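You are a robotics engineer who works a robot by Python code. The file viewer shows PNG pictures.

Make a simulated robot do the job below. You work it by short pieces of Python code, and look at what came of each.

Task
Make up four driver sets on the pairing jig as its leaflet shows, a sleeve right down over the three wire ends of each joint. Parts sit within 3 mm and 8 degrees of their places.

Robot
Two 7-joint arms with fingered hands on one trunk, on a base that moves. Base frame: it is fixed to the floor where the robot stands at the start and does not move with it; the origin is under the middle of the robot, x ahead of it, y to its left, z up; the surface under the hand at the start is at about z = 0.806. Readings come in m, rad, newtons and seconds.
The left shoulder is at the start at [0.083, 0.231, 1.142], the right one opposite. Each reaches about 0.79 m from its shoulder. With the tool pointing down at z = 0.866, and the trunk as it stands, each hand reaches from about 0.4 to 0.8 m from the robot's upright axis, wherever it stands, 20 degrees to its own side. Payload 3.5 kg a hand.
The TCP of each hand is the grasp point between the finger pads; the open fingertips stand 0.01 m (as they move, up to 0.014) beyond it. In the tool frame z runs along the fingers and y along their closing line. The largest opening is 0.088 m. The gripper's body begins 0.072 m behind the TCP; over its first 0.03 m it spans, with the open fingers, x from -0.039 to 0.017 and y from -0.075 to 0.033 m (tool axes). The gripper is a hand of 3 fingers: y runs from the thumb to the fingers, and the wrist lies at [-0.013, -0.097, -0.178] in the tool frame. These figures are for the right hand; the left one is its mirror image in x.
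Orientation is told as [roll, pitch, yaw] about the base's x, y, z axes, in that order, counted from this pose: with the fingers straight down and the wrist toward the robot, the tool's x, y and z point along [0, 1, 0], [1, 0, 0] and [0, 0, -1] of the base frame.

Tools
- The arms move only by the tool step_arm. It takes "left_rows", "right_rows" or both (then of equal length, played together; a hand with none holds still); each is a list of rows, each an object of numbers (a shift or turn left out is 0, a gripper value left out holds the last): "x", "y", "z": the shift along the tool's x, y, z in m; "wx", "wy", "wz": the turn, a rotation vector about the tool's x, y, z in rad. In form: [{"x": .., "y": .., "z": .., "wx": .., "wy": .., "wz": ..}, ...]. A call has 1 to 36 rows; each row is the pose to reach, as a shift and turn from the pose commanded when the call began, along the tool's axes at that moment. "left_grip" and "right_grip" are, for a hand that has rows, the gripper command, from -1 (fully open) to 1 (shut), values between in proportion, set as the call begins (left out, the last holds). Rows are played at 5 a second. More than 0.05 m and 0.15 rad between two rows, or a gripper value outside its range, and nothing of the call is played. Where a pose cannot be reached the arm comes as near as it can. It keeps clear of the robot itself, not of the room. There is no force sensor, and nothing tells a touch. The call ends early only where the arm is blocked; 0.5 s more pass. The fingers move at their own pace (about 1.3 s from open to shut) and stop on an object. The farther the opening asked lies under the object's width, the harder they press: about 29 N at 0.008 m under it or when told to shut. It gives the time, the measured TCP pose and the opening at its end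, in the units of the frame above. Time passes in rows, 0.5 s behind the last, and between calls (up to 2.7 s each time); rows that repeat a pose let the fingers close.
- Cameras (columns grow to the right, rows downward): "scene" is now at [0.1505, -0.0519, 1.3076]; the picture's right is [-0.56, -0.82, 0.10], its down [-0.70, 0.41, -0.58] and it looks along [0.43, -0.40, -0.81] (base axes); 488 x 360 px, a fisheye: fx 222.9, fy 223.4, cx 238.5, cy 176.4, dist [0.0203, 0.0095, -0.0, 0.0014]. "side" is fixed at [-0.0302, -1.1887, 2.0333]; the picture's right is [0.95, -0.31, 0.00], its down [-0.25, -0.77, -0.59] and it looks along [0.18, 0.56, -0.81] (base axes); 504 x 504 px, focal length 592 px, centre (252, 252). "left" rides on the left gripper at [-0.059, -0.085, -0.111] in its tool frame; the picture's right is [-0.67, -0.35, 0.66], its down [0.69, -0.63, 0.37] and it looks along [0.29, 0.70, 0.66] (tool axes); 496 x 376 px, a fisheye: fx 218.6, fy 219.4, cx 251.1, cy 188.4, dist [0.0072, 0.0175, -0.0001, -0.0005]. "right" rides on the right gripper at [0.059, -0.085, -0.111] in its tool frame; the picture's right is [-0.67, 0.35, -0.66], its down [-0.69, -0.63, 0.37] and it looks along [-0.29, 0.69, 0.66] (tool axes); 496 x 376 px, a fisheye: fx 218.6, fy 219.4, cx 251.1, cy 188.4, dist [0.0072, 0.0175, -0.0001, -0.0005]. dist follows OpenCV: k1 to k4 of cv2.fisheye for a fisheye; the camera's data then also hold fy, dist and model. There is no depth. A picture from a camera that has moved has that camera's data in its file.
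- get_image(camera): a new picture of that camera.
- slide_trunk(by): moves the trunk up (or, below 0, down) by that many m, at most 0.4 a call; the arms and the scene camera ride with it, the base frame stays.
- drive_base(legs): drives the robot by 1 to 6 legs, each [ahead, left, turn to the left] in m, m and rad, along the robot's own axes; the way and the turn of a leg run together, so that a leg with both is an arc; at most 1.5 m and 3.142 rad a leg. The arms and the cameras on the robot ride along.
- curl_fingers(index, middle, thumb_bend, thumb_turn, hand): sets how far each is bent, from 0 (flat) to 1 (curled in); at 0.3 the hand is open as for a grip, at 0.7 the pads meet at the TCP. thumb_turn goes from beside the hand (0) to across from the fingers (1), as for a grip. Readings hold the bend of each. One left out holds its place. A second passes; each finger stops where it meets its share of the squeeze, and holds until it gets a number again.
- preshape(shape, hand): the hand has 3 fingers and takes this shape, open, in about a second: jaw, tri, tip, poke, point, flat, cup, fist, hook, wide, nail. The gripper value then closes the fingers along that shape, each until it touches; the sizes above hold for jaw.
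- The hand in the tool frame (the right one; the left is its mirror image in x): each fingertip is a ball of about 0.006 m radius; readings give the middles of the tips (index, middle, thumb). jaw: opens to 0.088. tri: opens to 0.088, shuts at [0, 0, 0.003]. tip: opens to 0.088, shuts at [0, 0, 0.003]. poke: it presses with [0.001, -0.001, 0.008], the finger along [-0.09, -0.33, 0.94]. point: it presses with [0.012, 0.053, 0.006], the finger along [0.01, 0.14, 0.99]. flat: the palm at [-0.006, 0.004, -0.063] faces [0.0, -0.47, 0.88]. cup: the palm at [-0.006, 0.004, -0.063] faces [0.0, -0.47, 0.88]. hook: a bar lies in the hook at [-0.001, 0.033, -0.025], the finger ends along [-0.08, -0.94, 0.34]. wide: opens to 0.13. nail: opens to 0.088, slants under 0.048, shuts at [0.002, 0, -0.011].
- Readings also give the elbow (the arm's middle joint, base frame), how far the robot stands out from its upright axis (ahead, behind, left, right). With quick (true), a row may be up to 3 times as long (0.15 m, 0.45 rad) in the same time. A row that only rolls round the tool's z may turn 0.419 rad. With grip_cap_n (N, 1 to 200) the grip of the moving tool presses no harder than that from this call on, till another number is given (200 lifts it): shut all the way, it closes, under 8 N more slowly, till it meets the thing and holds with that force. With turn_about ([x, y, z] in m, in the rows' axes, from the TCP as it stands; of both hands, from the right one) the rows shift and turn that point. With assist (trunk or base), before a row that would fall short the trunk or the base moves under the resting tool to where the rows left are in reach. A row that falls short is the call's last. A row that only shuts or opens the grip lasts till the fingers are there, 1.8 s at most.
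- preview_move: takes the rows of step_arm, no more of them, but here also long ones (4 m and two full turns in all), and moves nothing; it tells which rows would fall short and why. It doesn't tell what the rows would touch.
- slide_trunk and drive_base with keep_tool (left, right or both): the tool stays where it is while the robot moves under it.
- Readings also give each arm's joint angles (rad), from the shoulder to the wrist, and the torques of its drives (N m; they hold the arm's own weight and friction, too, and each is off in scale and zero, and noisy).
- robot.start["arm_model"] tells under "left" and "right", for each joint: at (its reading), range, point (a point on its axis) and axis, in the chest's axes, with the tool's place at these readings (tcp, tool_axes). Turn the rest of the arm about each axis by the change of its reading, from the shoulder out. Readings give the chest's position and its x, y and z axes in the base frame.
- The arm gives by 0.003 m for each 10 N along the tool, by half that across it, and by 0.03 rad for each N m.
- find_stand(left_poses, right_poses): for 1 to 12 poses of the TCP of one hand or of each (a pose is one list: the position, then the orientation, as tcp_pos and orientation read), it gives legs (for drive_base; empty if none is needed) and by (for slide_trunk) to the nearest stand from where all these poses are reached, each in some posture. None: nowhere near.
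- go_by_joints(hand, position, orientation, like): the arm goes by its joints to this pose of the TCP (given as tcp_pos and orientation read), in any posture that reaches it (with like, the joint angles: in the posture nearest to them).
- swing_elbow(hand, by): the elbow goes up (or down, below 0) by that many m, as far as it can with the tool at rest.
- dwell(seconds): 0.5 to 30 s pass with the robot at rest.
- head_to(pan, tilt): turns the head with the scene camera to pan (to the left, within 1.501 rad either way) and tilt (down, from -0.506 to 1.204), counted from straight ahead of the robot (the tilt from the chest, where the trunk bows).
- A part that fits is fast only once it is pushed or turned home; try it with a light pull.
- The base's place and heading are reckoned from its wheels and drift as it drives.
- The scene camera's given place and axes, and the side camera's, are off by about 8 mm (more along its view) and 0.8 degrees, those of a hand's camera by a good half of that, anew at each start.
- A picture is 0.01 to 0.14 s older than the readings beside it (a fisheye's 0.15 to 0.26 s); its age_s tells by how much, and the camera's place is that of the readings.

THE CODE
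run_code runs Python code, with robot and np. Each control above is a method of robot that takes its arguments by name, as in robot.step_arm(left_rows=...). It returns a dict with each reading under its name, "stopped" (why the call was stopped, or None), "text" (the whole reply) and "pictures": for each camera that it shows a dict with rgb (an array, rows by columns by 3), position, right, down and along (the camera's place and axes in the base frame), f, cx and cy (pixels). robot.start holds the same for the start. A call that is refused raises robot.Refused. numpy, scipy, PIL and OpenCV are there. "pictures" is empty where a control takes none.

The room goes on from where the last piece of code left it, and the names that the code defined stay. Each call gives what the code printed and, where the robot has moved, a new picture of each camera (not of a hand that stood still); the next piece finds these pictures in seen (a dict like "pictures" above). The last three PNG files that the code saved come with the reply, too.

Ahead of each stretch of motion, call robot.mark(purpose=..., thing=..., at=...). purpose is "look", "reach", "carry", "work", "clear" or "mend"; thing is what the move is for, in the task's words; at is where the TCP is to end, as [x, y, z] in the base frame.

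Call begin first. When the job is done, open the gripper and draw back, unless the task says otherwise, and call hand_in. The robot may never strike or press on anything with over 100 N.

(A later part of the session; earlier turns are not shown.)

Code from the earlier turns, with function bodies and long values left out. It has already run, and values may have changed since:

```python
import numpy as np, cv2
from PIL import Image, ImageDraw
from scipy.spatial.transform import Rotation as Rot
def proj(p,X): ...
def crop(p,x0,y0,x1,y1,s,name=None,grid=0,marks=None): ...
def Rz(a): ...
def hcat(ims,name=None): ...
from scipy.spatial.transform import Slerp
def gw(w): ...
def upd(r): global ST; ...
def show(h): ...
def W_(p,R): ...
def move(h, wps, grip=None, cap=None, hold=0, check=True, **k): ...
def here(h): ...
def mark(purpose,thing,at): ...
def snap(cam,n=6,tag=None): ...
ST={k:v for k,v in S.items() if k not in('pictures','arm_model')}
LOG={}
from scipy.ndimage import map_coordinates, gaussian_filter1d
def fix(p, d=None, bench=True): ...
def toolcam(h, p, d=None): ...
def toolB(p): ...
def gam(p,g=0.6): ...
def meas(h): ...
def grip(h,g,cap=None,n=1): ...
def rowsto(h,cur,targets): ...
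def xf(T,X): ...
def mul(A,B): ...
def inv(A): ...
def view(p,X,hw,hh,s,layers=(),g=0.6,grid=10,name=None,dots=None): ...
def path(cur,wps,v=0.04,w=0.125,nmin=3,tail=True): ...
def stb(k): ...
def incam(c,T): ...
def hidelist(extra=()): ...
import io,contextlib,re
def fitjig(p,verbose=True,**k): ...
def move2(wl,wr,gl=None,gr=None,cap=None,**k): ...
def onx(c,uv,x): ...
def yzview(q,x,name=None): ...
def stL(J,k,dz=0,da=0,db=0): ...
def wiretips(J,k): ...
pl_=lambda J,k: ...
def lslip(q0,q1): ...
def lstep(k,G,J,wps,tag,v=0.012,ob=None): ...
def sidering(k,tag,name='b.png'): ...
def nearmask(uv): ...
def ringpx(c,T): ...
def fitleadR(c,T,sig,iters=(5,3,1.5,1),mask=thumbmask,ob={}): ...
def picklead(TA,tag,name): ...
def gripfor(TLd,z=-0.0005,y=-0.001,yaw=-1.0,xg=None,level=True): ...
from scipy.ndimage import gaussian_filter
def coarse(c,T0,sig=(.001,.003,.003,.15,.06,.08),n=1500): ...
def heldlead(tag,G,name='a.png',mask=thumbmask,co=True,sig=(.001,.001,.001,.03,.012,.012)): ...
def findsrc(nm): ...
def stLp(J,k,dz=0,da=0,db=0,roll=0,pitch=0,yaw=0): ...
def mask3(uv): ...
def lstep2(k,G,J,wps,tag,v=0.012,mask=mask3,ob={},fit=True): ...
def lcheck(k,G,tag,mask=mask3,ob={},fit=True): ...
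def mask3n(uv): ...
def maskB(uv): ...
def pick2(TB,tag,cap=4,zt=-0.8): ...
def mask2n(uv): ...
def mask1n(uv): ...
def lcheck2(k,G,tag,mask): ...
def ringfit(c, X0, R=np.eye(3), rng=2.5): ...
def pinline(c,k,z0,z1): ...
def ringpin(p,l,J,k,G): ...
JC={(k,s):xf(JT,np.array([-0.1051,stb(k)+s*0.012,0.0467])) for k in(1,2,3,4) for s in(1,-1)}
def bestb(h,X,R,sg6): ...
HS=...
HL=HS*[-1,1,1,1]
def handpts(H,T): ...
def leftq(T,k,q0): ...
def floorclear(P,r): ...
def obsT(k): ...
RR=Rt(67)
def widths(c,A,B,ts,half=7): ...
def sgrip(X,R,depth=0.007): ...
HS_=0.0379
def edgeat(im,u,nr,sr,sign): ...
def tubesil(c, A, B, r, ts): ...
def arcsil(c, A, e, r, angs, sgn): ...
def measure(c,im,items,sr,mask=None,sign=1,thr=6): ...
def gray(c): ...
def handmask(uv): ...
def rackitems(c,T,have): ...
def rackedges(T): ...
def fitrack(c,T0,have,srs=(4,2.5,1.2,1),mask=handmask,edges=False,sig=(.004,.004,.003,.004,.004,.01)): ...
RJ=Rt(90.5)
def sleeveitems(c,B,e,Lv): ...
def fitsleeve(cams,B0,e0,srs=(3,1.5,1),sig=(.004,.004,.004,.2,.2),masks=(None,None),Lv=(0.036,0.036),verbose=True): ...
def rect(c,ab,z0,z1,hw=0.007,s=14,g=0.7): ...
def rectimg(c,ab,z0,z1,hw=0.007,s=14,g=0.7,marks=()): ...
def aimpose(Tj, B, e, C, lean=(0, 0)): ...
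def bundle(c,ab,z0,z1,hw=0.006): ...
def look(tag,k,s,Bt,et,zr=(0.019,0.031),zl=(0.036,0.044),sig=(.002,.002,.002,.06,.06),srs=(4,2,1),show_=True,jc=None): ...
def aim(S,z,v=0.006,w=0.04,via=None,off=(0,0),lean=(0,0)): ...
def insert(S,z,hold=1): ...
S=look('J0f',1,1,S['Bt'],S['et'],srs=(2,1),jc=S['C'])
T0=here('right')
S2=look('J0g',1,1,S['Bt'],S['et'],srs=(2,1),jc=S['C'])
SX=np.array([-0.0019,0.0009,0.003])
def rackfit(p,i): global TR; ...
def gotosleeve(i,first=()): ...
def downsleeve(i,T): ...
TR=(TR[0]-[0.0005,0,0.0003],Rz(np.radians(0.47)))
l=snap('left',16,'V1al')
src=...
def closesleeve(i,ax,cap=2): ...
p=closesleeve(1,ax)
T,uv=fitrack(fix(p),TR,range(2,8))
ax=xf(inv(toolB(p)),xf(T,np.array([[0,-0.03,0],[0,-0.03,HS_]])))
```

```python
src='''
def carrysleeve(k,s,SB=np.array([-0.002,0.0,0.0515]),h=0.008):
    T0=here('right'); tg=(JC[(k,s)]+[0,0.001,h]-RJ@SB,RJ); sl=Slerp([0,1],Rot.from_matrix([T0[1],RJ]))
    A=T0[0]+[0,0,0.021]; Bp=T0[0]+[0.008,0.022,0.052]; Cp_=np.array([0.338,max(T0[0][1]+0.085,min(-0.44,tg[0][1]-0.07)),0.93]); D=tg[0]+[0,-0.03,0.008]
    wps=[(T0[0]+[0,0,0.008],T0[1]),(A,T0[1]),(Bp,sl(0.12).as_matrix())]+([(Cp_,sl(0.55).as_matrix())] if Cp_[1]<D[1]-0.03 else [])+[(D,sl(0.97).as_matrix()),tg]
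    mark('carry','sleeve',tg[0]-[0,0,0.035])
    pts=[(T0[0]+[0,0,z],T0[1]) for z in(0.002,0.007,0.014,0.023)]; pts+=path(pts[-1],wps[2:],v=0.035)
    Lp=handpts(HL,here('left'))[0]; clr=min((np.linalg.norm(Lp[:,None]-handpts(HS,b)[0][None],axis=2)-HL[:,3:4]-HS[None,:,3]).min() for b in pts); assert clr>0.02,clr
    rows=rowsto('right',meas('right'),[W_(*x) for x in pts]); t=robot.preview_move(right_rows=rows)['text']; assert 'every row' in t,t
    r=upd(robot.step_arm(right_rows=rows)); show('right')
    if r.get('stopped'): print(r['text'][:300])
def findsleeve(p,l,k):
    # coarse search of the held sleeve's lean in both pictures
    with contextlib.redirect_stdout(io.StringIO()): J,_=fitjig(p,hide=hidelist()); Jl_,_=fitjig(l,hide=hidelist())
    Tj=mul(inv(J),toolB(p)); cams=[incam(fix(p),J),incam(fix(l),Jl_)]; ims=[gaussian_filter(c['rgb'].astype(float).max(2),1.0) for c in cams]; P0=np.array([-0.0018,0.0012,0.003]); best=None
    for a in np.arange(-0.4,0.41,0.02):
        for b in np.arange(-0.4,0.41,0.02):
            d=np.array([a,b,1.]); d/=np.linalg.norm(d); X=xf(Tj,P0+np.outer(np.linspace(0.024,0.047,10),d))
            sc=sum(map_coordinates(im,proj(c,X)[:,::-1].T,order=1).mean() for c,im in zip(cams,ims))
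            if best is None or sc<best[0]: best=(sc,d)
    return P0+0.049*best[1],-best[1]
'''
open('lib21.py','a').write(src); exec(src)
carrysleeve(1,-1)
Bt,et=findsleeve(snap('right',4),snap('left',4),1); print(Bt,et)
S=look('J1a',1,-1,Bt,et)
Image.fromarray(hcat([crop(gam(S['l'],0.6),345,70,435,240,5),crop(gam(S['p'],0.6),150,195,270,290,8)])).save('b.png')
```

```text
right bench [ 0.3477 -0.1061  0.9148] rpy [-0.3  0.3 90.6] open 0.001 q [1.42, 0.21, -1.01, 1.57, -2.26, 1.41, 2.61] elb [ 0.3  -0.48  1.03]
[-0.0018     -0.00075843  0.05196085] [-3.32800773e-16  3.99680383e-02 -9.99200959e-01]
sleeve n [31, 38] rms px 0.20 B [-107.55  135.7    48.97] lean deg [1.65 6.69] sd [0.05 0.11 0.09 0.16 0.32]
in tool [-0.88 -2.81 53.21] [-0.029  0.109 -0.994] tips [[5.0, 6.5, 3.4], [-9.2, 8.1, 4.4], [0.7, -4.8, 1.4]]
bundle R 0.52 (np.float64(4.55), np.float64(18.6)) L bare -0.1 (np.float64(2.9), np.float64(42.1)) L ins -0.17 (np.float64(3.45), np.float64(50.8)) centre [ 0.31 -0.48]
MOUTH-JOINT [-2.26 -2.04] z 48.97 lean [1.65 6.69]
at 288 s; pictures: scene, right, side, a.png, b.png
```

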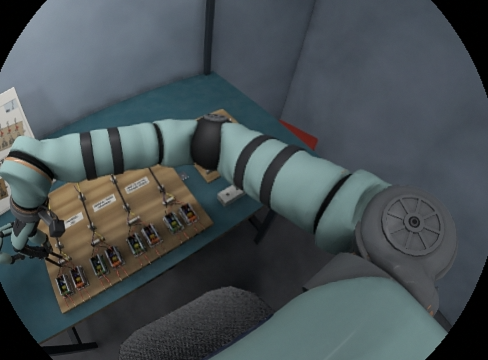

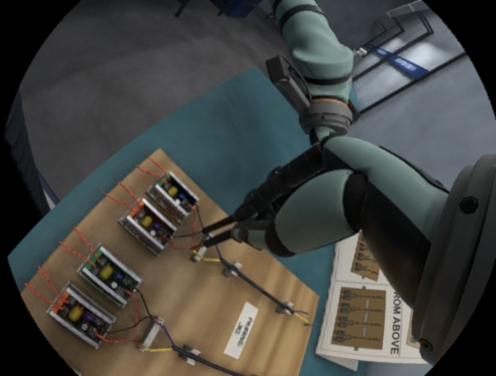

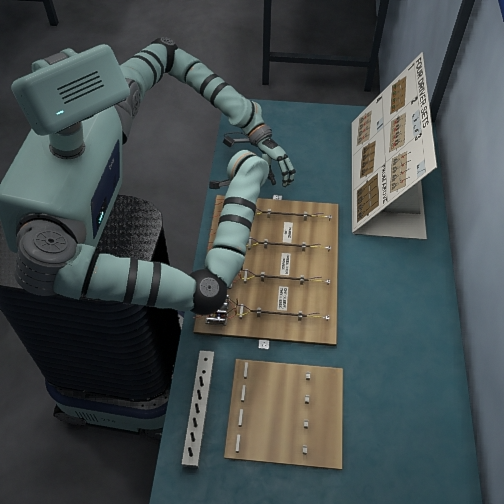

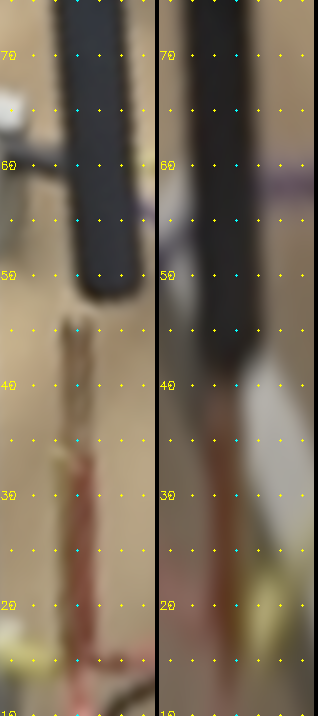

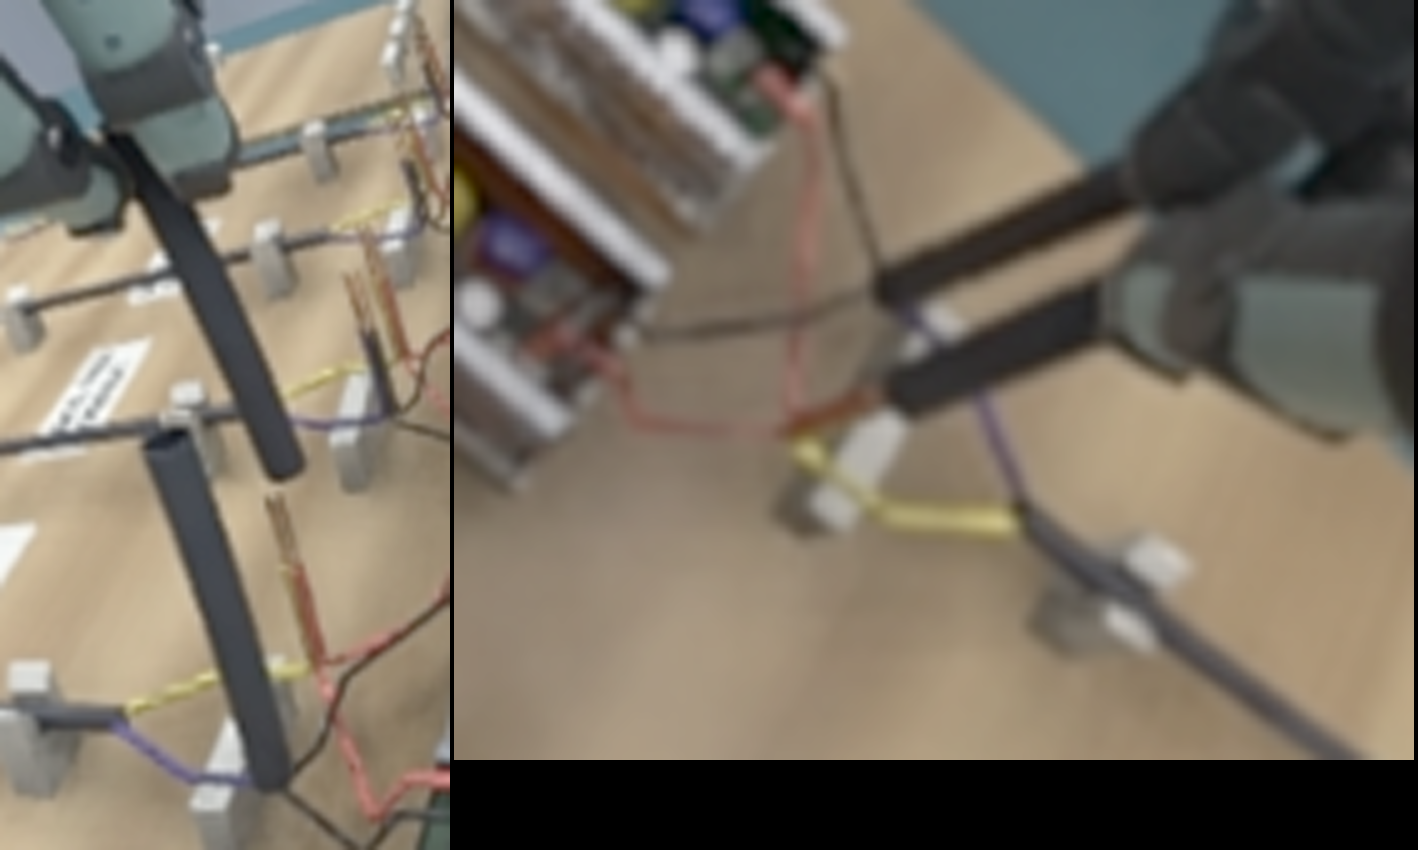

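```python
def jcam(t):
    q=LOG[t]
    if 'Jfit' not in q:
        with contextlib.redirect_stdout(io.StringIO()): q['Jfit']=fitjig(q,hide=hidelist())[0]
    return incam(fix(q),q['Jfit'])
ab=np.array([-0.1056,stb(1)-0.012]); ims=[]
for t in('J0c','J0d','J0e','J0f','J0g','S1m','J1a','J1al','V1al'):
    c_=jcam(t); ims.append(rectimg(c_,ab,0.012,0.05,s=14)); print(t,[np.round(np.r_[m[0]*1e3,m[1],m[2]],2).tolist() for m in (bundle(c_,ab,0.036,0.044),bundle(c_,ab,0.022,0.031))],rect(c_,ab,0.01,0.011)[3][:2].round(3))
Image.fromarray(hcat(ims)).save('a.png')
```

```text
J0c [[0.07, 3.85, 25.7], [0.18, 3.65, 20.0]] [ 0.744 -0.668]
J0d [[-0.03, 3.45, 23.1], [0.28, 3.45, 13.7]] [ 0.739 -0.674]
J0e [[0.0, 3.5, 29.2], [0.4, 3.4, 17.1]] [ 0.74  -0.672]
J0f [[-0.35, 3.7, 20.5], [0.0, 3.8, 41.3]] [ 0.746 -0.666]
J0g [[-0.15, 3.3, 23.6], [0.0, 3.4, 35.3]] [ 0.748 -0.664]
S1m [[2.65, 4.4, 4.6], [-0.38, 2.35, 31.0]] [0.867 0.499]
J1a [[-1.02, 4.55, 18.0], [0.83, 4.55, 19.3]] [ 0.816 -0.578]
J1al [[-0.1, 2.9, 42.1], [-0.15, 3.4, 50.1]] [-0.924 -0.381]
V1al [[-0.2, 2.9, 46.8], [-0.25, 3.4, 66.4]] [-0.923 -0.385]
at 288 s; pictures: a.png
```

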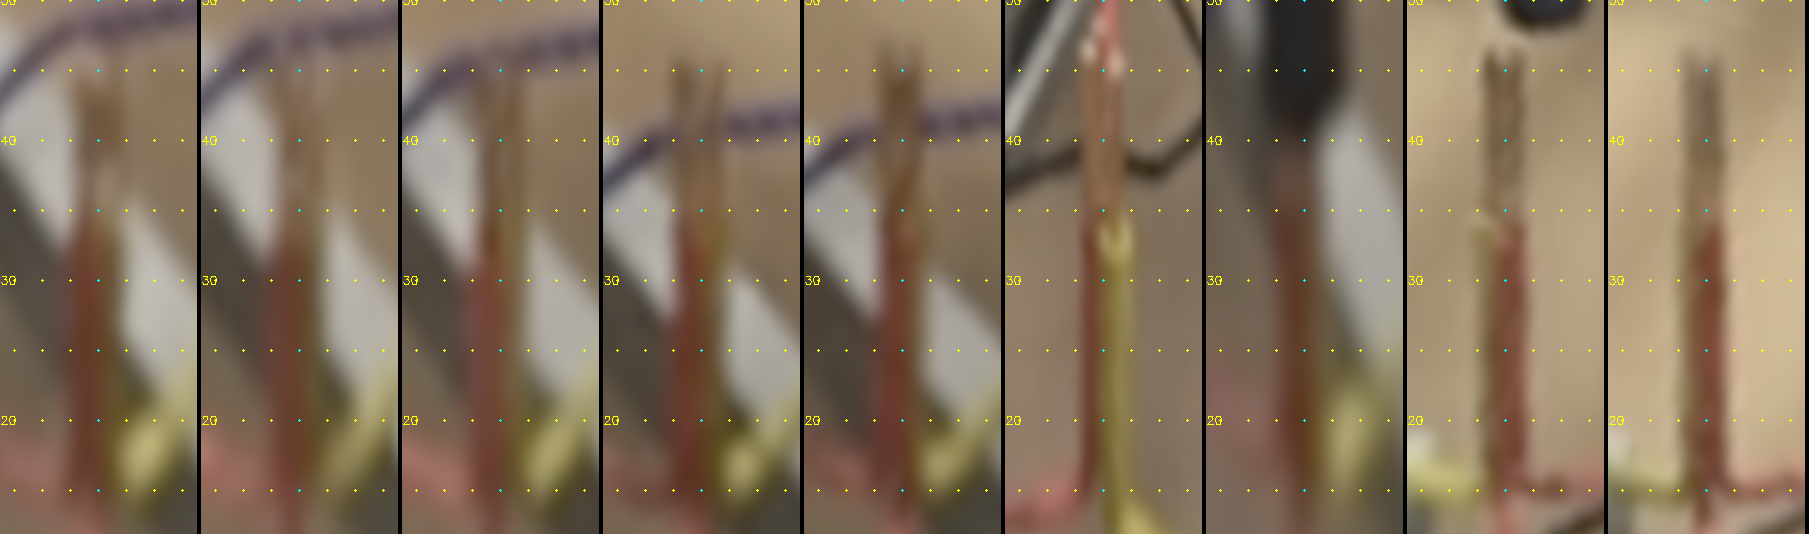

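```python
CJ=ab+np.array([0.07,0.23])*1e-3; S['C']=CJ
mid=mul(S['J'],aimpose(S['Tj'],S['B'],S['e'],np.r_[(CJ+S['B'][:2])/2,0.0505],(0.8,3.3))); tg=mul(S['J'],aimpose(S['Tj'],S['B'],S['e'],np.r_[CJ,0.0487]))
move('right',[mid,tg],v=0.006,w=0.05)
S=look('J1b',1,-1,S['Bt'],S['et'],jc=CJ)
```

```text
right bench [ 0.3487 -0.1097  0.915 ] rpy [-1.9 -6.4 90.7] open 0.001 q [1.33, 0.24, -0.97, 1.66, -2.28, 1.32, 2.61] elb [ 0.29 -0.5   1.01]
sleeve n [31, 38] rms px 0.17 B [-104.42  136.88   49.75] lean deg [0.13 0.49] sd [0.05 0.09 0.08 0.16 0.3 ]
in tool [-1.01 -2.78 53.  ] [-0.03   0.115 -0.993] tips [[5.0, 6.5, 3.4], [-9.2, 8.1, 4.4], [0.7, -4.8, 1.4]]
bundle R 0.83 (np.float64(4.55), np.float64(16.8)) L bare -0.22 (np.float64(2.85), np.float64(37.9)) L ins -0.2 (np.float64(3.5), np.float64(48.3)) centre [ 0.54 -0.71]
MOUTH-JOINT [ 1.11 -1.57] z 49.75 lean [0.13 0.49]
at 289 s; pictures: scene, right, side, a.png
```

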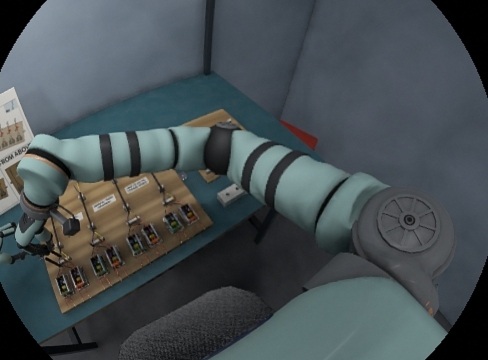

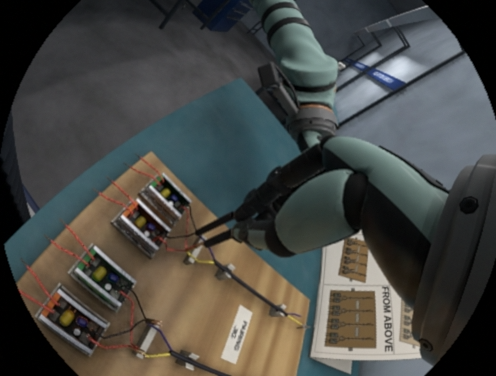

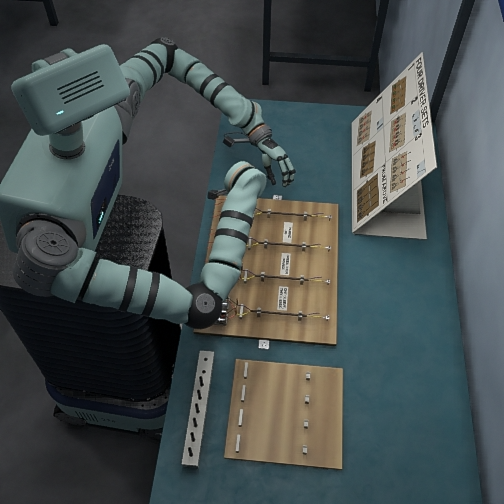

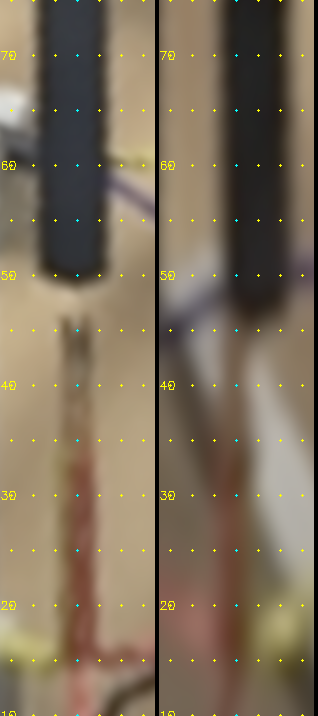

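```python
def keep(S): return tuple(np.degrees(S['e'][:2]/S['e'][2]))
aim(S,48.0,v=0.002,lean=keep(S))
S=look('J1c',1,-1,S['Bt'],S['et'],srs=(2,1),jc=CJ)
```

```text
right bench [ 0.3463 -0.1075  0.915 ] rpy [-1.9 -6.4 90.6] open 0.001 q [1.33, 0.24, -0.98, 1.66, -2.29, 1.32, 2.62] elb [ 0.29 -0.5   1.01]
sleeve n [31, 39] rms px 0.18 B [-105.71  139.49   48.73] lean deg [ 0.05 -0.03] sd [0.05 0.09 0.09 0.15 0.29]
in tool [-1.01 -2.69 53.02] [-0.029  0.108 -0.994] tips [[5.0, 6.5, 3.4], [-9.2, 8.1, 4.4], [0.7, -4.8, 1.4]]
bundle R 0.15 (np.float64(3.2), np.float64(12.2)) L bare -0.12 (np.float64(2.85), np.float64(44.7)) L ins -0.22 (np.float64(3.45), np.float64(50.4)) centre [ 0.15 -0.04]
MOUTH-JOINT [-0.18  1.03] z 48.73 lean [ 0.05 -0.03]
at 289 s; pictures: scene, side, a.png
```

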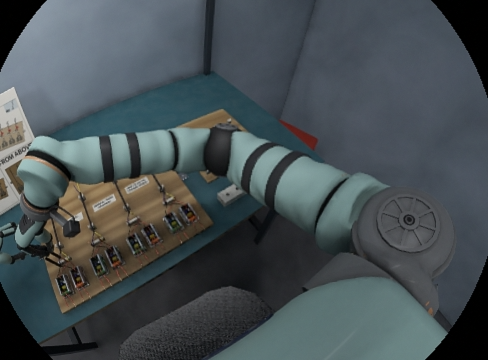

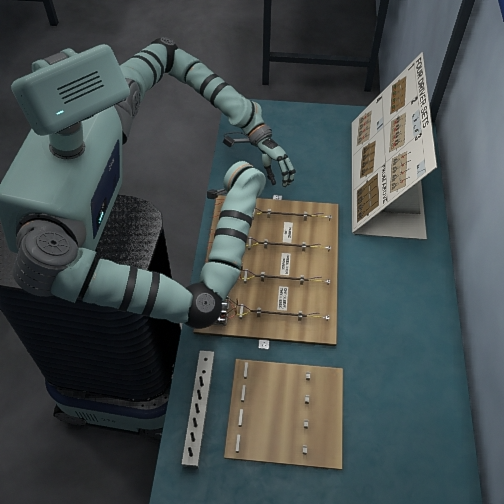

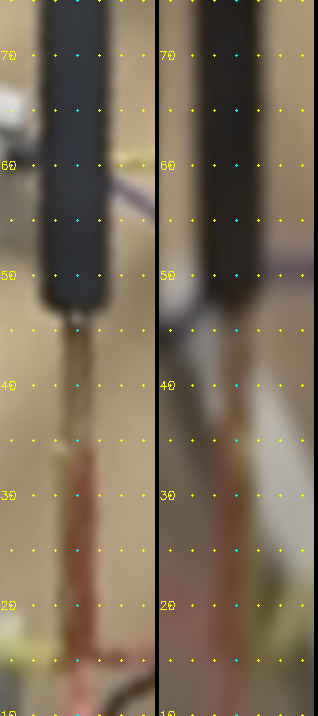

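```python
mark('work','sleeve',mul(S['J'],aimpose(S['Tj'],S['B'],S['e'],np.r_[S['C'],0.018]))[0])
insert(S,41.5)
S=look('J1d',1,-1,S['Bt'],S['et'],srs=(2,1),zl=(0.0335,0.038),jc=CJ)
```

```text
right bench [ 0.3474 -0.108   0.907 ] rpy [-1.9 -6.3 90.7] open 0.001 q [1.31, 0.24, -0.98, 1.65, -2.29, 1.31, 2.61] elb [ 0.29 -0.5   1.  ]
sleeve n [31, 39] rms px 0.16 B [-105.39  138.17   41.06] lean deg [-0.15 -0.4 ] sd [0.05 0.09 0.09 0.14 0.26]
in tool [-1.06 -2.57 53.04] [-0.026  0.101 -0.995] tips [[5.0, 6.5, 3.4], [-9.2, 8.1, 4.4], [0.7, -4.8, 1.4]]
bundle R 0.15 (np.float64(3.9), np.float64(16.6)) L bare -0.17 (np.float64(2.95), np.float64(35.7)) L ins -0.32 (np.float64(3.45), np.float64(46.2)) centre [0.18 0.01]
MOUTH-JOINT [ 0.14 -0.28] z 41.06 lean [-0.15 -0.4 ]
at 291 s; pictures: scene, right, side, a.png
```

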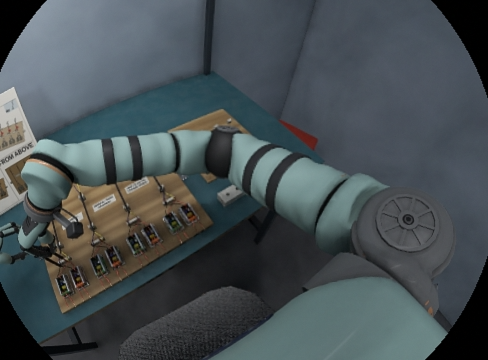

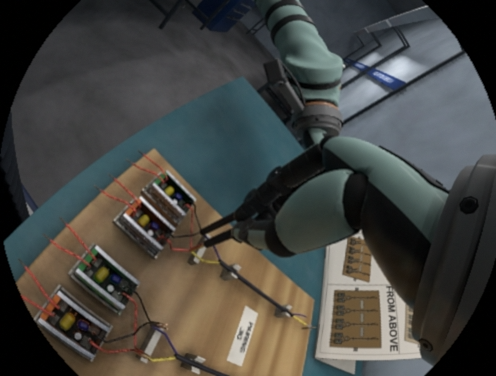

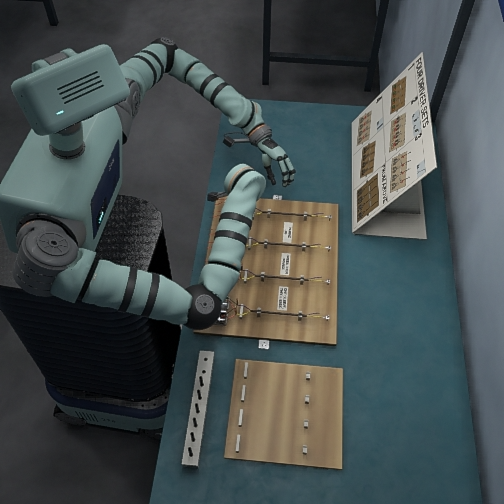

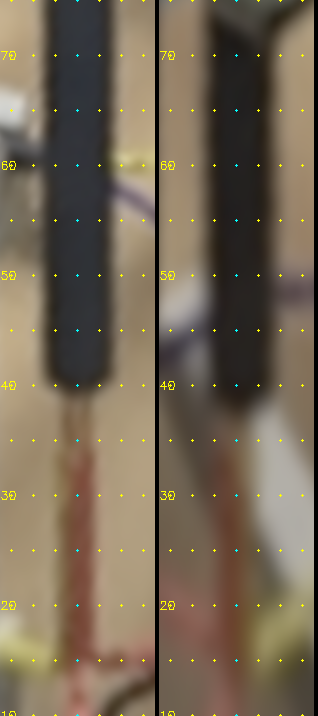

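```python
src='''
def finish(S,tag,z=19.0):
    insert(S,z,hold=0)
    S1=look(tag+'e',S['k'],S['s'],S['Bt'],S['et'],srs=(2,1),jc=S['C'],show_=False)
    assert abs(S1['B'][2]*1e3-z)<2.2 and np.linalg.norm(S1['Bt']-S['Bt'])<0.003,'check'
    T0=here('right'); mark('clear','sleeve',T0[0]+[0,0,0.025]); grip('right',gw(0.0115))
    p=snap('right',16,tag+'f'); l=snap('left',16,tag+'fl'); cl=jcam(tag+'fl'); cr=jcam(tag+'f'); X=np.r_[S['C'],0.028]
    Image.fromarray(hcat([view(cl,X,32,42,9,g=0.6),view(cr,X,42,42,9,g=0.6),rectimg(cl,S['C'],0.008,0.075,s=11)])).save('a.png')
'''
open('lib21.py','a').write(src); exec(src)
finish(S,'J1')
```

```text
right bench [ 0.3471 -0.107   0.8846] rpy [-1.8 -6.5 90.6] open 0.001 q [1.27, 0.23, -1.0, 1.63, -2.31, 1.28, 2.6] elb [ 0.29 -0.5   0.99]
sleeve n [31, 37] rms px 0.10 B [-105.75  139.55   19.52] lean deg [-0.51  0.49] sd [0.05 0.07 0.09 0.14 0.25]
in tool [-1.3  -2.65 52.7 ] [-0.02   0.117 -0.993] tips [[5.0, 6.5, 3.4], [-9.2, 8.1, 4.4], [0.7, -4.8, 1.4]]
bundle R -0.92 (np.float64(4.55), np.float64(17.1)) L bare -2.68 (np.float64(2.35), np.float64(13.8)) L ins -2.68 (np.float64(2.35), np.float64(13.2)) centre [1.31 3.78]
MOUTH-JOINT [-0.22  1.1 ] z 19.52 lean [-0.51  0.49]
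right bench [ 0.3471 -0.1071  0.8847] rpy [-1.8 -6.5 90.6] open 0.0122 q [1.27, 0.23, -1.0, 1.63, -2.31, 1.28, 2.6] elb [ 0.29 -0.5   0.99]
[[0.0051, 0.0119, 0.0024], [-0.0099, 0.0146, 0.0032], [0.0004, -0.0098, 0.0023]]
at 295 s; pictures: scene, right, side, a.png
```

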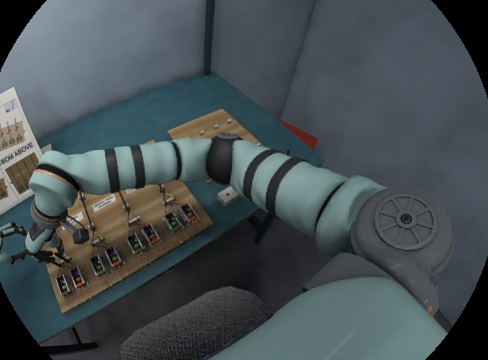

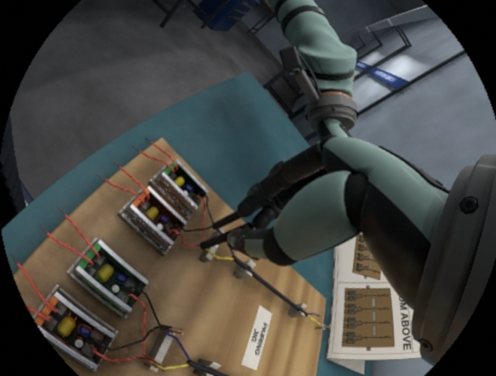

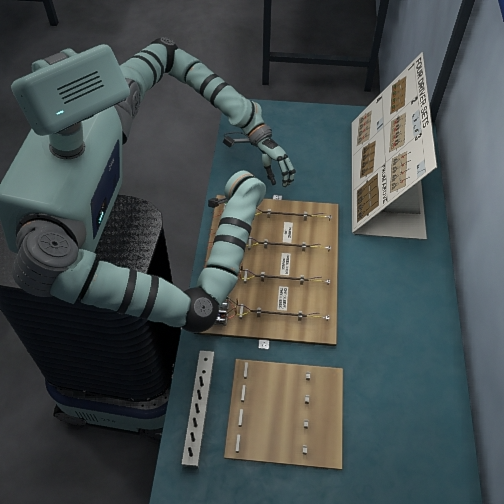

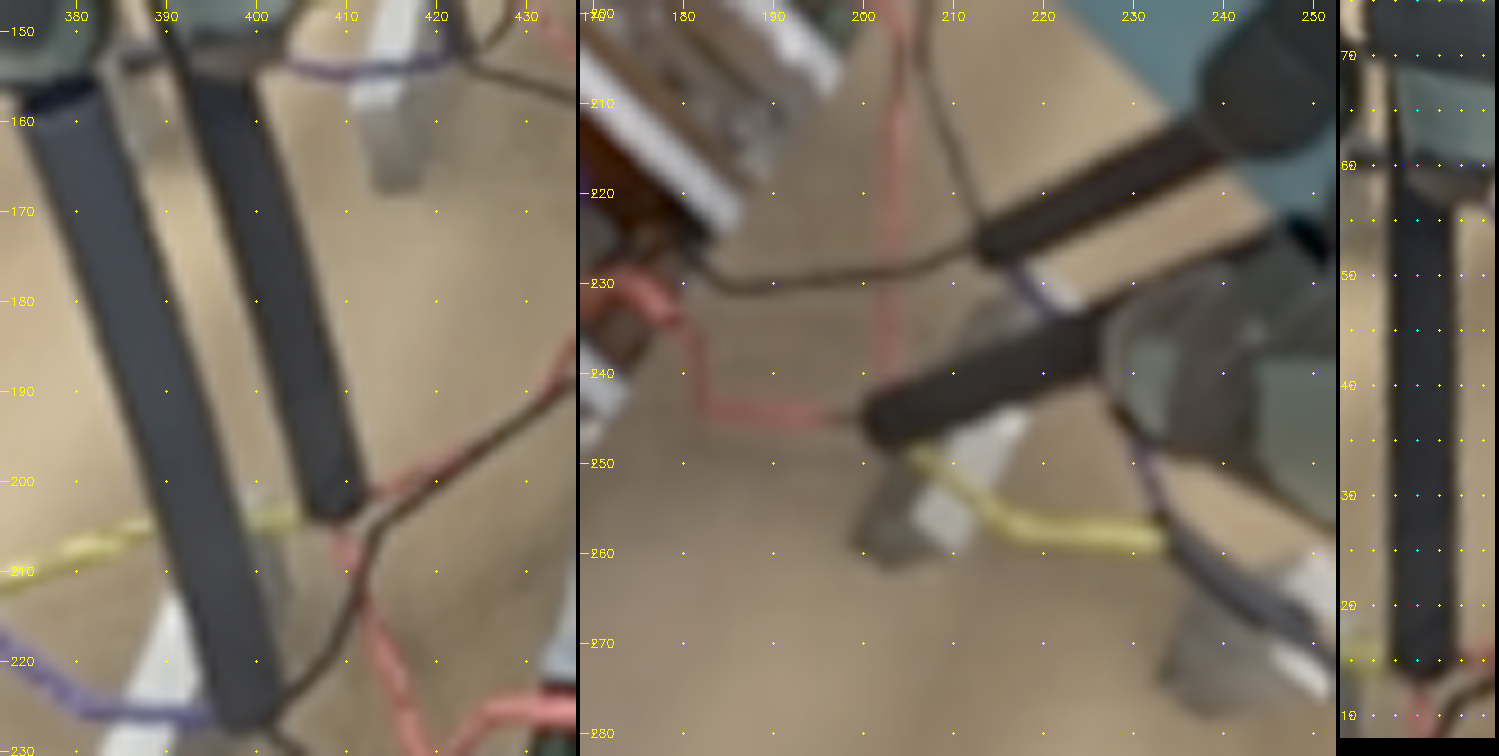

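```python
src='''
def sleeveclear(H,T,done):
    P,r=handpts(H,T); best=9
    for ks in done:
        X=JC[ks]; d=np.hypot(np.hypot(P[:,0]-X[0],P[:,1]-X[1]),np.maximum(P[:,2]-0.884,0))-r-0.004; best=min(best,d.min())
    return best
'''
open('lib21.py','a').write(src); exec(src)
L0=here('left'); LT=obsT(2); done=[(1,1),(1,-1)]
for dz,du in((0,0),(0.008,0.005)):
    print([round(float(sleeveclear(HL,(L0[0]+t*(LT[0]-L0[0])+[du,0,dz],LT[1]),done)),3) for t in np.linspace(0,1,11)])
    P,r=handpts(HL,LT); print(np.c_[P-np.r_[JC[(2,1)][:2],0]-[0,-0.012,0],r].round(3)) if dz==0 else 0
s=LOG['J1fl']; Image.fromarray(hcat([crop(gam(snap('side',4),0.8),200,110,320,230,7),crop(gam(snap('scene',4),0.8),0,190,110,310,7)])).save('a.png')
```

```text
[0.072, 0.065, 0.059, 0.051, 0.043, 0.035, 0.029, 0.024, 0.02, 0.019, 0.021]
[[ 0.074  0.067  0.872  0.015]
 [ 0.088  0.06   0.884  0.016]
 [ 0.057  0.079  0.864  0.01 ]
 [ 0.094  0.063  0.908  0.018]
 [ 0.091  0.075  0.935  0.022]
 [ 0.039  0.102  0.887  0.016]
 [ 0.065  0.107  0.945  0.03 ]
 [ 0.03   0.131  0.927  0.03 ]
 [ 0.022  0.151  0.949  0.04 ]
 [-0.007  0.185  0.963  0.045]
 [-0.034  0.211  0.973  0.05 ]
 [-0.054  0.119  0.941  0.025]
 [-0.052  0.15   0.958  0.02 ]]
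[0.076, 0.069, 0.062, 0.054, 0.046, 0.04, 0.034, 0.029, 0.026, 0.026, 0.027]
at 295 s; pictures: a.png
```

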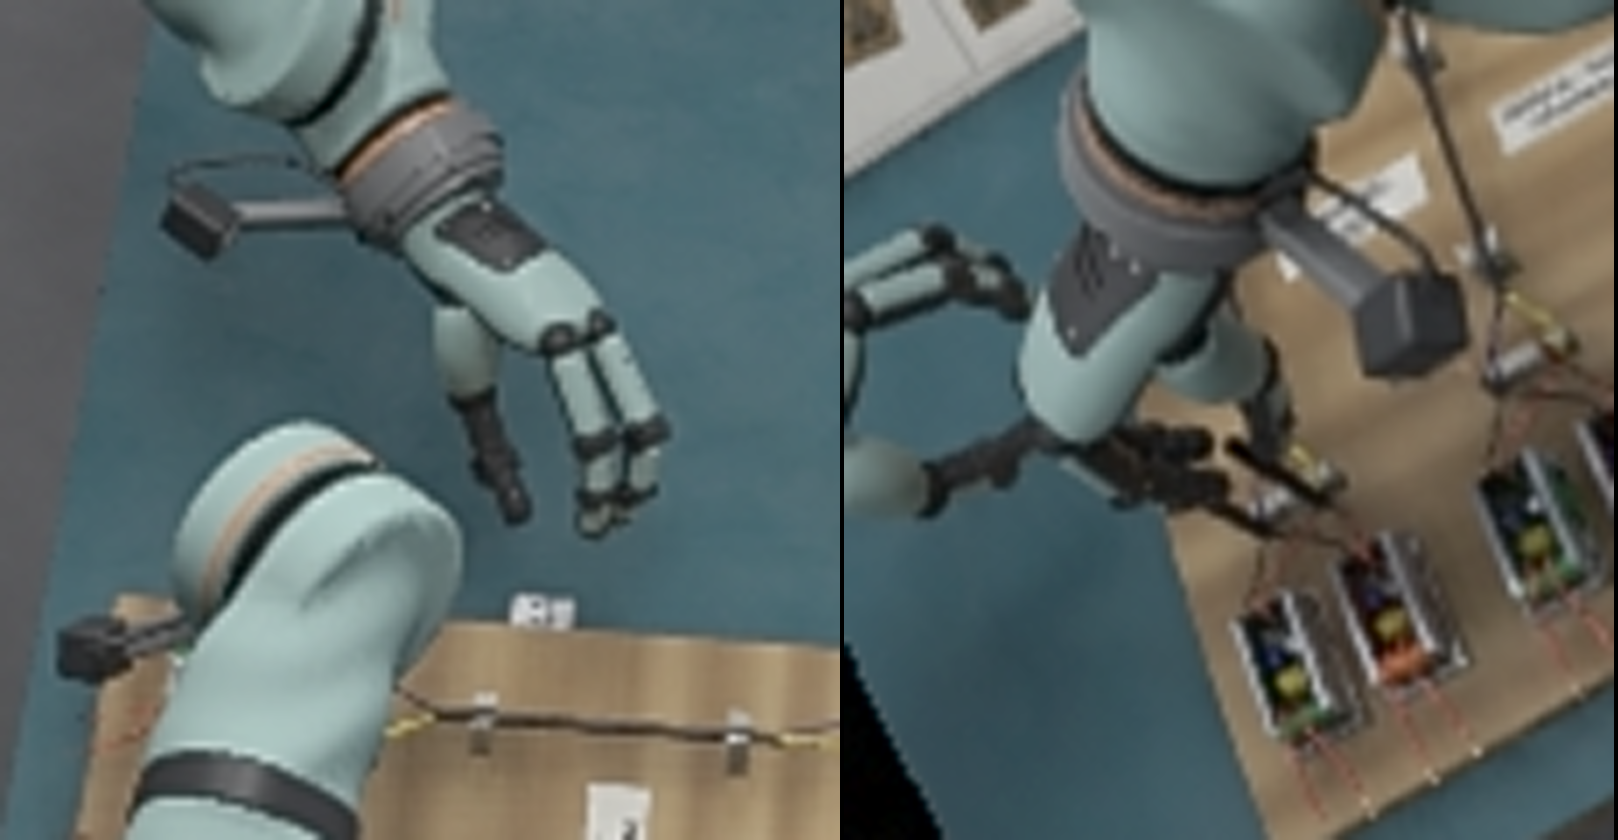

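```python
src='''
def gotosleeve(i,k=None):
    T0=here('right'); X=xf(TR,(0,-0.03*i,HS_-0.0085)); tg=(X-RR@SX,RR); hv=(tg[0]+[0,0,0.020],RR); sl=Slerp([0,1],Rot.from_matrix([T0[1],RR]))
    up=np.array([T0[0][0],T0[0][1],max(T0[0][2]+0.016,0.900)])
    wps=[(up,T0[1]),(up+[0.0,-0.035,0.008],sl(0.15).as_matrix()),(np.array([hv[0][0]+0.008,hv[0][1]+0.045,0.897]),sl(0.95).as_matrix()),hv]
    mark('reach','sleeve',tg[0])
    if k is None: move('right',wps,v=0.04,grip=gw(0.0175))
    else:
        L0=here('left'); LT=obsT(k); LT=(LT[0]+[0.006,0,0.010],LT[1]); wl=[(L0[0]*0.75+LT[0]*0.25+[0.003,0,0.005],LT[1]),LT]; n=3
        for _ in range(3):
            TT={h:path(here(h),w,nmin=n) for h,w in(('left',wl),('right',wps))}; n=max(len(t) for t in TT.values())
        cc=min(float((np.linalg.norm(handpts(HL,a)[0][:,None]-handpts(HS,b)[0][None],axis=2)-HL[:,3:4]-HS[None,:,3]).min()) for a,b in zip(TT['left'],TT['right']))
        c2=min(sleeveclear(HL,a,[(kk,s) for kk in range(1,k) for s in(1,-1)]) for a in TT['left']); print('clear',round(cc,3),round(c2,3)); assert cc>0.015 and c2>0.02
        move2(wl,wps,gr=gw(0.0175))
    p=snap('right',16,'V%da'%i); return (p,)+rackfit(p,i)
def downsleeve(i,T):
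    X=xf(T,(0,-0.03*i,HS_-0.0085)); tg=(X-RR@SX,RR); move('right',[(tg[0]+[0,0,0.009],RR),tg],v=0.012)
    p=snap('right',16,'V%db'%i); return (p,)+rackfit(p,i)
def closesleeve(i,ax,cap=2):
    t=(0.003-ax[0][2])/(ax[1][2]-ax[0][2]); P=ax[0]+t*(ax[1]-ax[0]); d=P-SX; print('off',(d*1e3).round(2),'top z %.1f'%(ax[1][2]*1e3))
    assert np.abs(d[:2]).max()<0.003 and -0.0085<ax[1][2]<-0.0025
    r=upd(robot.step_arm(right_rows=[{'x':float(d[0]),'y':float(d[1])}]*3,right_grip=1.0,grip_cap_n=cap)); show('right'); print((np.array(ST['right_fingertips'])*1e3).round(1).tolist())
    p=snap('right',16,'V%dc'%i); view(toolcam('right',p),np.array([0,0,0.012]),30,25,10,[([ax-[d[0],d[1],0]],(255,0,255))],g=0.45,grid=5,name='a.png'); return p
'''
open('lib21.py','a').write(src); exec(src)
SX=np.array([-0.0019,0.0015,0.003])
p,T,uv,ax=gotosleeve(2,2)
l=snap('left',16,'O2'); Image.fromarray(crop(gam(l,0.6),330,100,496,330,4)).save('b.png')
assert np.abs(ax[1][:2]-SX[:2]).max()<0.005
p,T,uv,ax=downsleeve(2,T)
p=closesleeve(2,ax)
```

```text
clear 0.057 0.027
left bench [ 0.4301 -0.1283  0.8857] rpy [-17.2 -28.9 -31.3] open 0.0288 q [0.34, 1.05, -0.37, 2.18, 1.06, -0.61, 0.58] elb [0.12 0.22 0.96]
right bench [ 0.2994 -0.5838  0.8808] rpy [-0.2  0.6 67.1] open 0.0175 q [0.17, 1.54, -0.15, 2.15, -1.58, 1.11, 2.08] elb [ 0.02 -0.81  1.1 ]
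rack n 92 rms px 0.14 d [-2.25 -0.02  1.16  0.04 -0.31 -0.  ] sd [0.1  0.04 0.14]
sleeve in tool: foot [ 1.29  0.62 55.57] top [ 1.35  0.11 17.67]
right bench [ 0.296  -0.5854  0.8571] rpy [ 0.2 -0.  67.1] open 0.0175 q [0.15, 1.5, -0.19, 2.13, -1.6, 1.07, 2.06] elb [ 0.01 -0.81  1.08]
rack n 75 rms px 0.14 d [-0.8  -1.64 -0.36 -0.09 -0.5  -0.14] sd [0.11 0.04 0.15]
sleeve in tool: foot [-3.44  1.88 33.36] top [-3.01  1.82 -4.54]
off [-1.2   0.33 -0.  ] top z -4.5
right bench [ 0.2967 -0.584   0.8573] rpy [ 0.1 -0.1 67.1] open 0.0001 q [0.16, 1.5, -0.2, 2.13, -1.6, 1.08, 2.06] elb [ 0.01 -0.8   1.08]
[[6.4, 5.2, 4.7], [-9.4, 4.0, 4.1], [-0.5, -9.4, 2.9]]
at 301 s; pictures: scene, right, left, side, b.png, a.png
```

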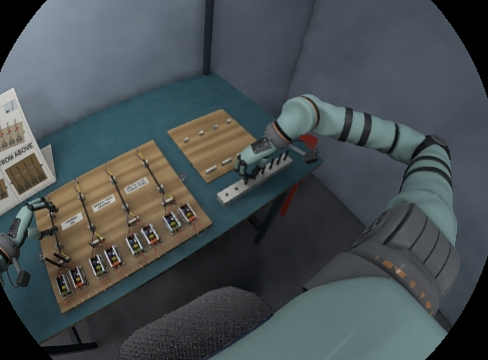

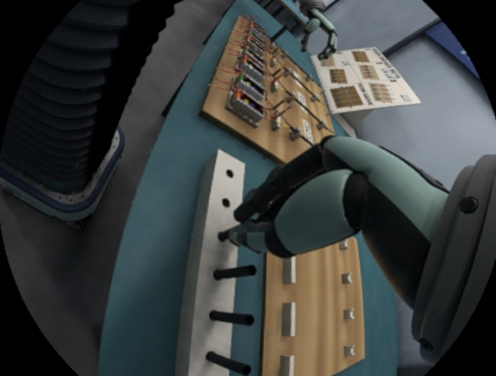

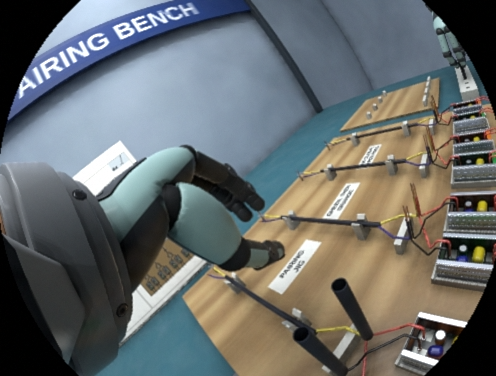

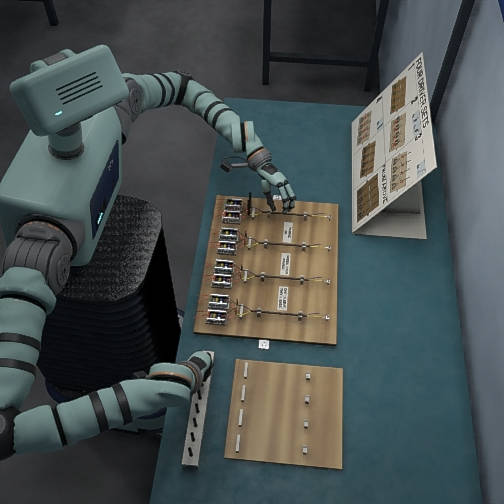

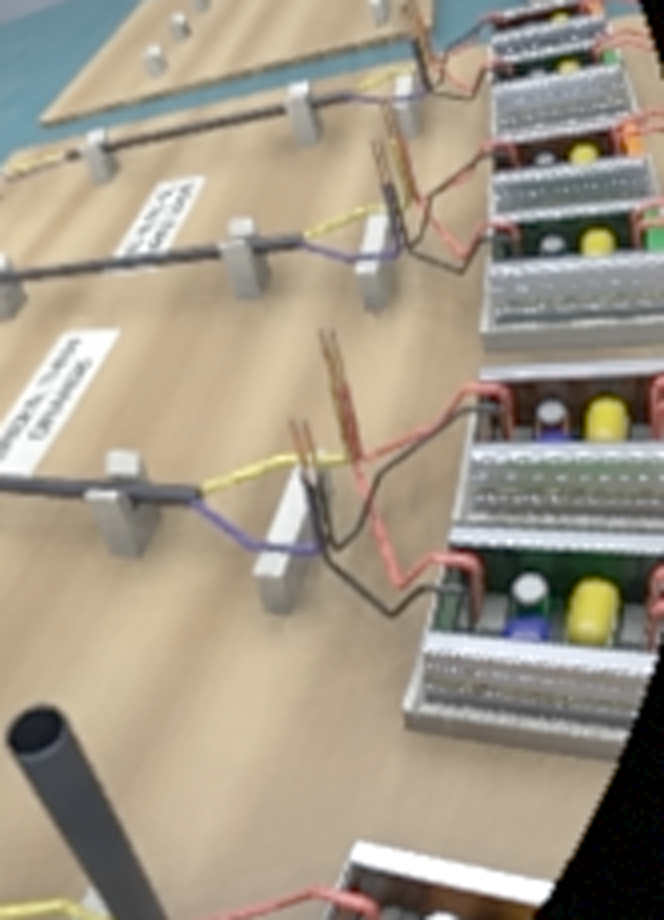

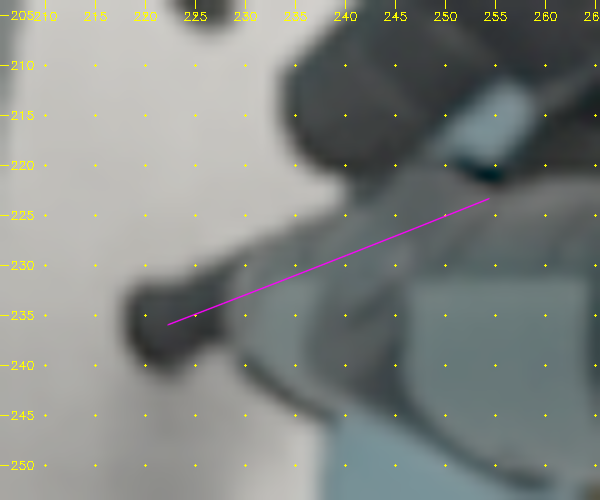

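```python
src='''
def arrive(i,k,s):
    carrysleeve(k,s,h=0.0105)
    Bt,et=findsleeve(snap('right',4),snap('left',4),k)
    S=look('J%da'%i,k,s,Bt,et,show_=False); X=np.r_[S['C'],0.05]; ab=np.array([-0.1056,stb(k)+s*0.012])
    Image.fromarray(hcat([view(S['cl'],X,36,64,6,g=0.6),view(S['cr'],X,45,42,9,g=0.6),rectimg(S['cl'],ab,0.008,0.075,s=11),rectimg(S['cr'],ab,0.008,0.075,s=11)])).save('a.png'); return S
'''
open('lib21.py','a').write(src); exec(src)
S=arrive(2,2,1)
```

```text
right bench [ 0.3518 -0.1809  0.9192] rpy [-0.1  0.1 90.5] open 0.0001 q [1.35, 0.43, -0.98, 1.78, -2.2, 1.44, 2.58] elb [ 0.3  -0.55  1.03]
sleeve n [31, 39] rms px 0.19 B [-104.7    59.74   55.62] lean deg [1.47 5.77] sd [0.05 0.08 0.08 0.16 0.25]
in tool [-0.87 -3.55 51.77] [-0.023  0.096 -0.995] tips [[5.1, 5.0, 3.6], [-9.4, 4.0, 4.1], [1.4, -5.9, 2.2]]
bundle R 0.18 (np.float64(4.35), np.float64(32.4)) L bare 0.18 (np.float64(3.35), np.float64(44.9)) L ins 0.1 (np.float64(3.9), np.float64(51.9)) centre [-0.03 -0.36]
MOUTH-JOINT [ 0.93 -1.97] z 55.62 lean [1.47 5.77]
at 306 s; pictures: scene, right, side, a.png
```

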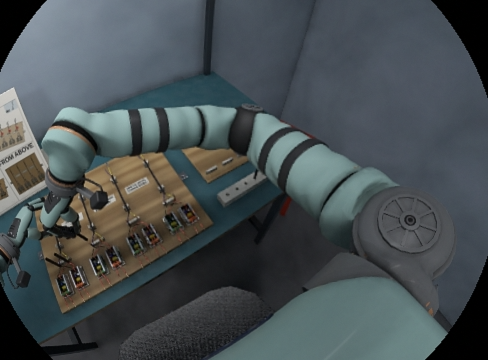

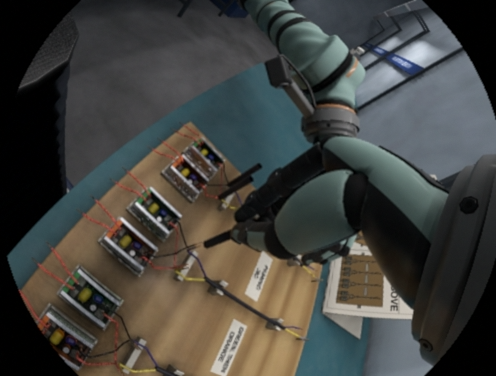

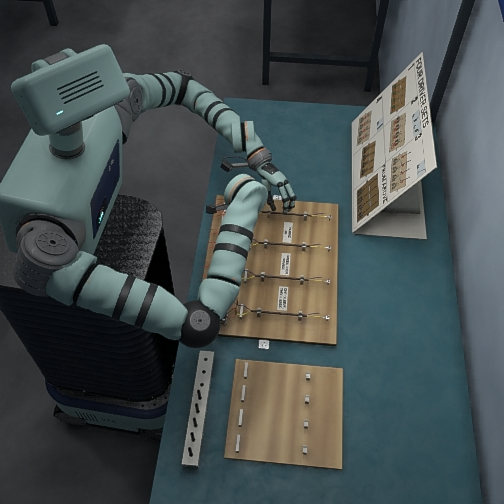

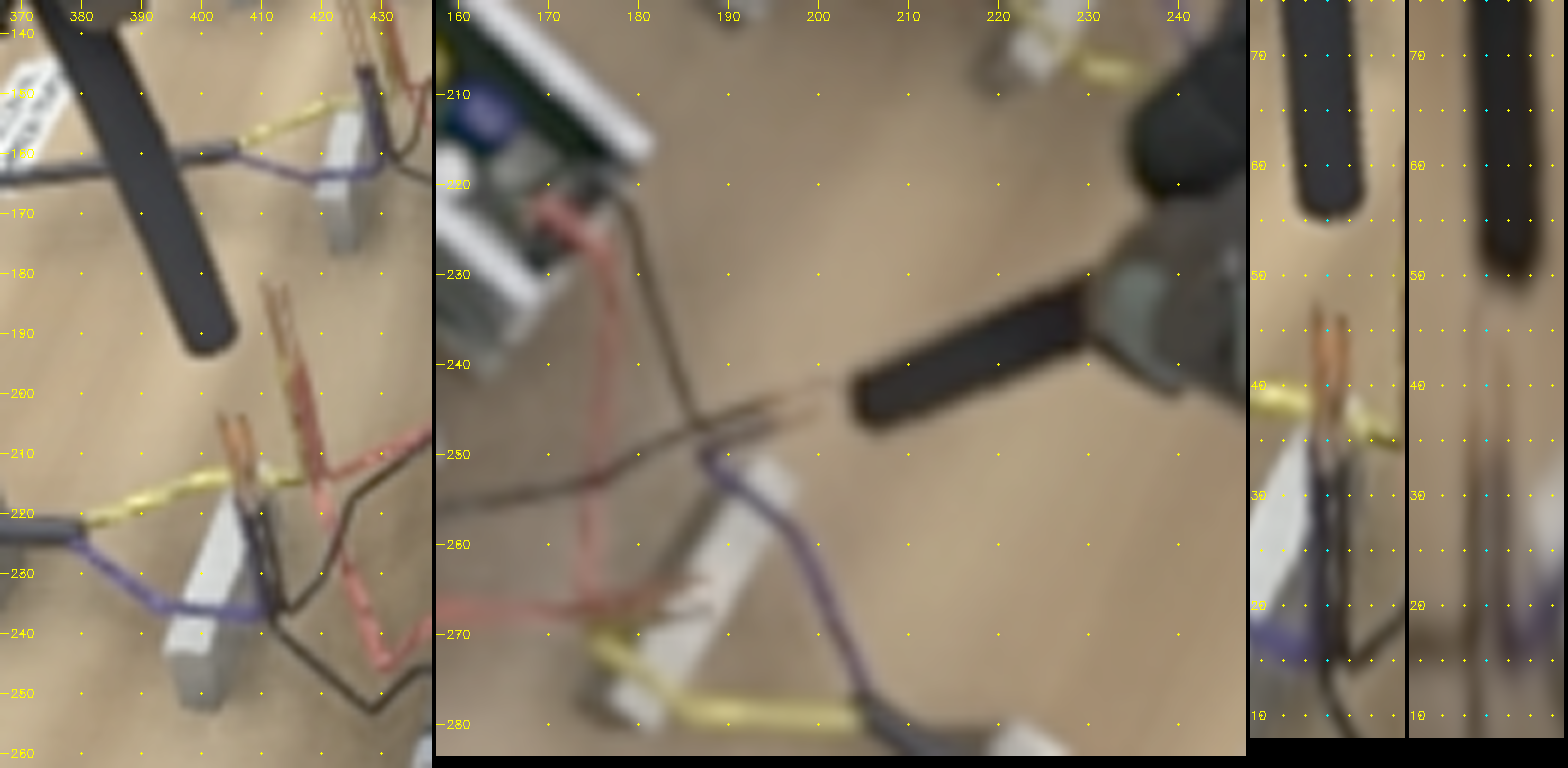

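```python
aim(S,49.3,v=0.005,w=0.05)
S=look('J2b',2,1,S['Bt'],S['et'])
```

```text
right bench [ 0.3498 -0.1851  0.9146] rpy [-1.6 -5.7 90.6] open 0.0001 q [1.25, 0.46, -0.94, 1.85, -2.21, 1.35, 2.57] elb [ 0.28 -0.57  1.  ]
sleeve n [31, 39] rms px 0.18 B [-105.13   59.66   50.21] lean deg [ 0.52 -0.07] sd [0.05 0.07 0.08 0.15 0.25]
in tool [-0.56 -3.74 51.53] [-0.031  0.097 -0.995] tips [[5.1, 5.0, 3.6], [-9.4, 4.0, 4.1], [1.4, -5.9, 2.2]]
bundle R 0.1 (np.float64(4.4), np.float64(39.8)) L bare 0.15 (np.float64(3.4), np.float64(45.9)) L ins 0.1 (np.float64(3.8), np.float64(52.6)) centre [-0.04 -0.27]
MOUTH-JOINT [ 0.51 -2.15] z 50.21 lean [ 0.52 -0.07]
at 308 s; pictures: scene, right, side, a.png
```

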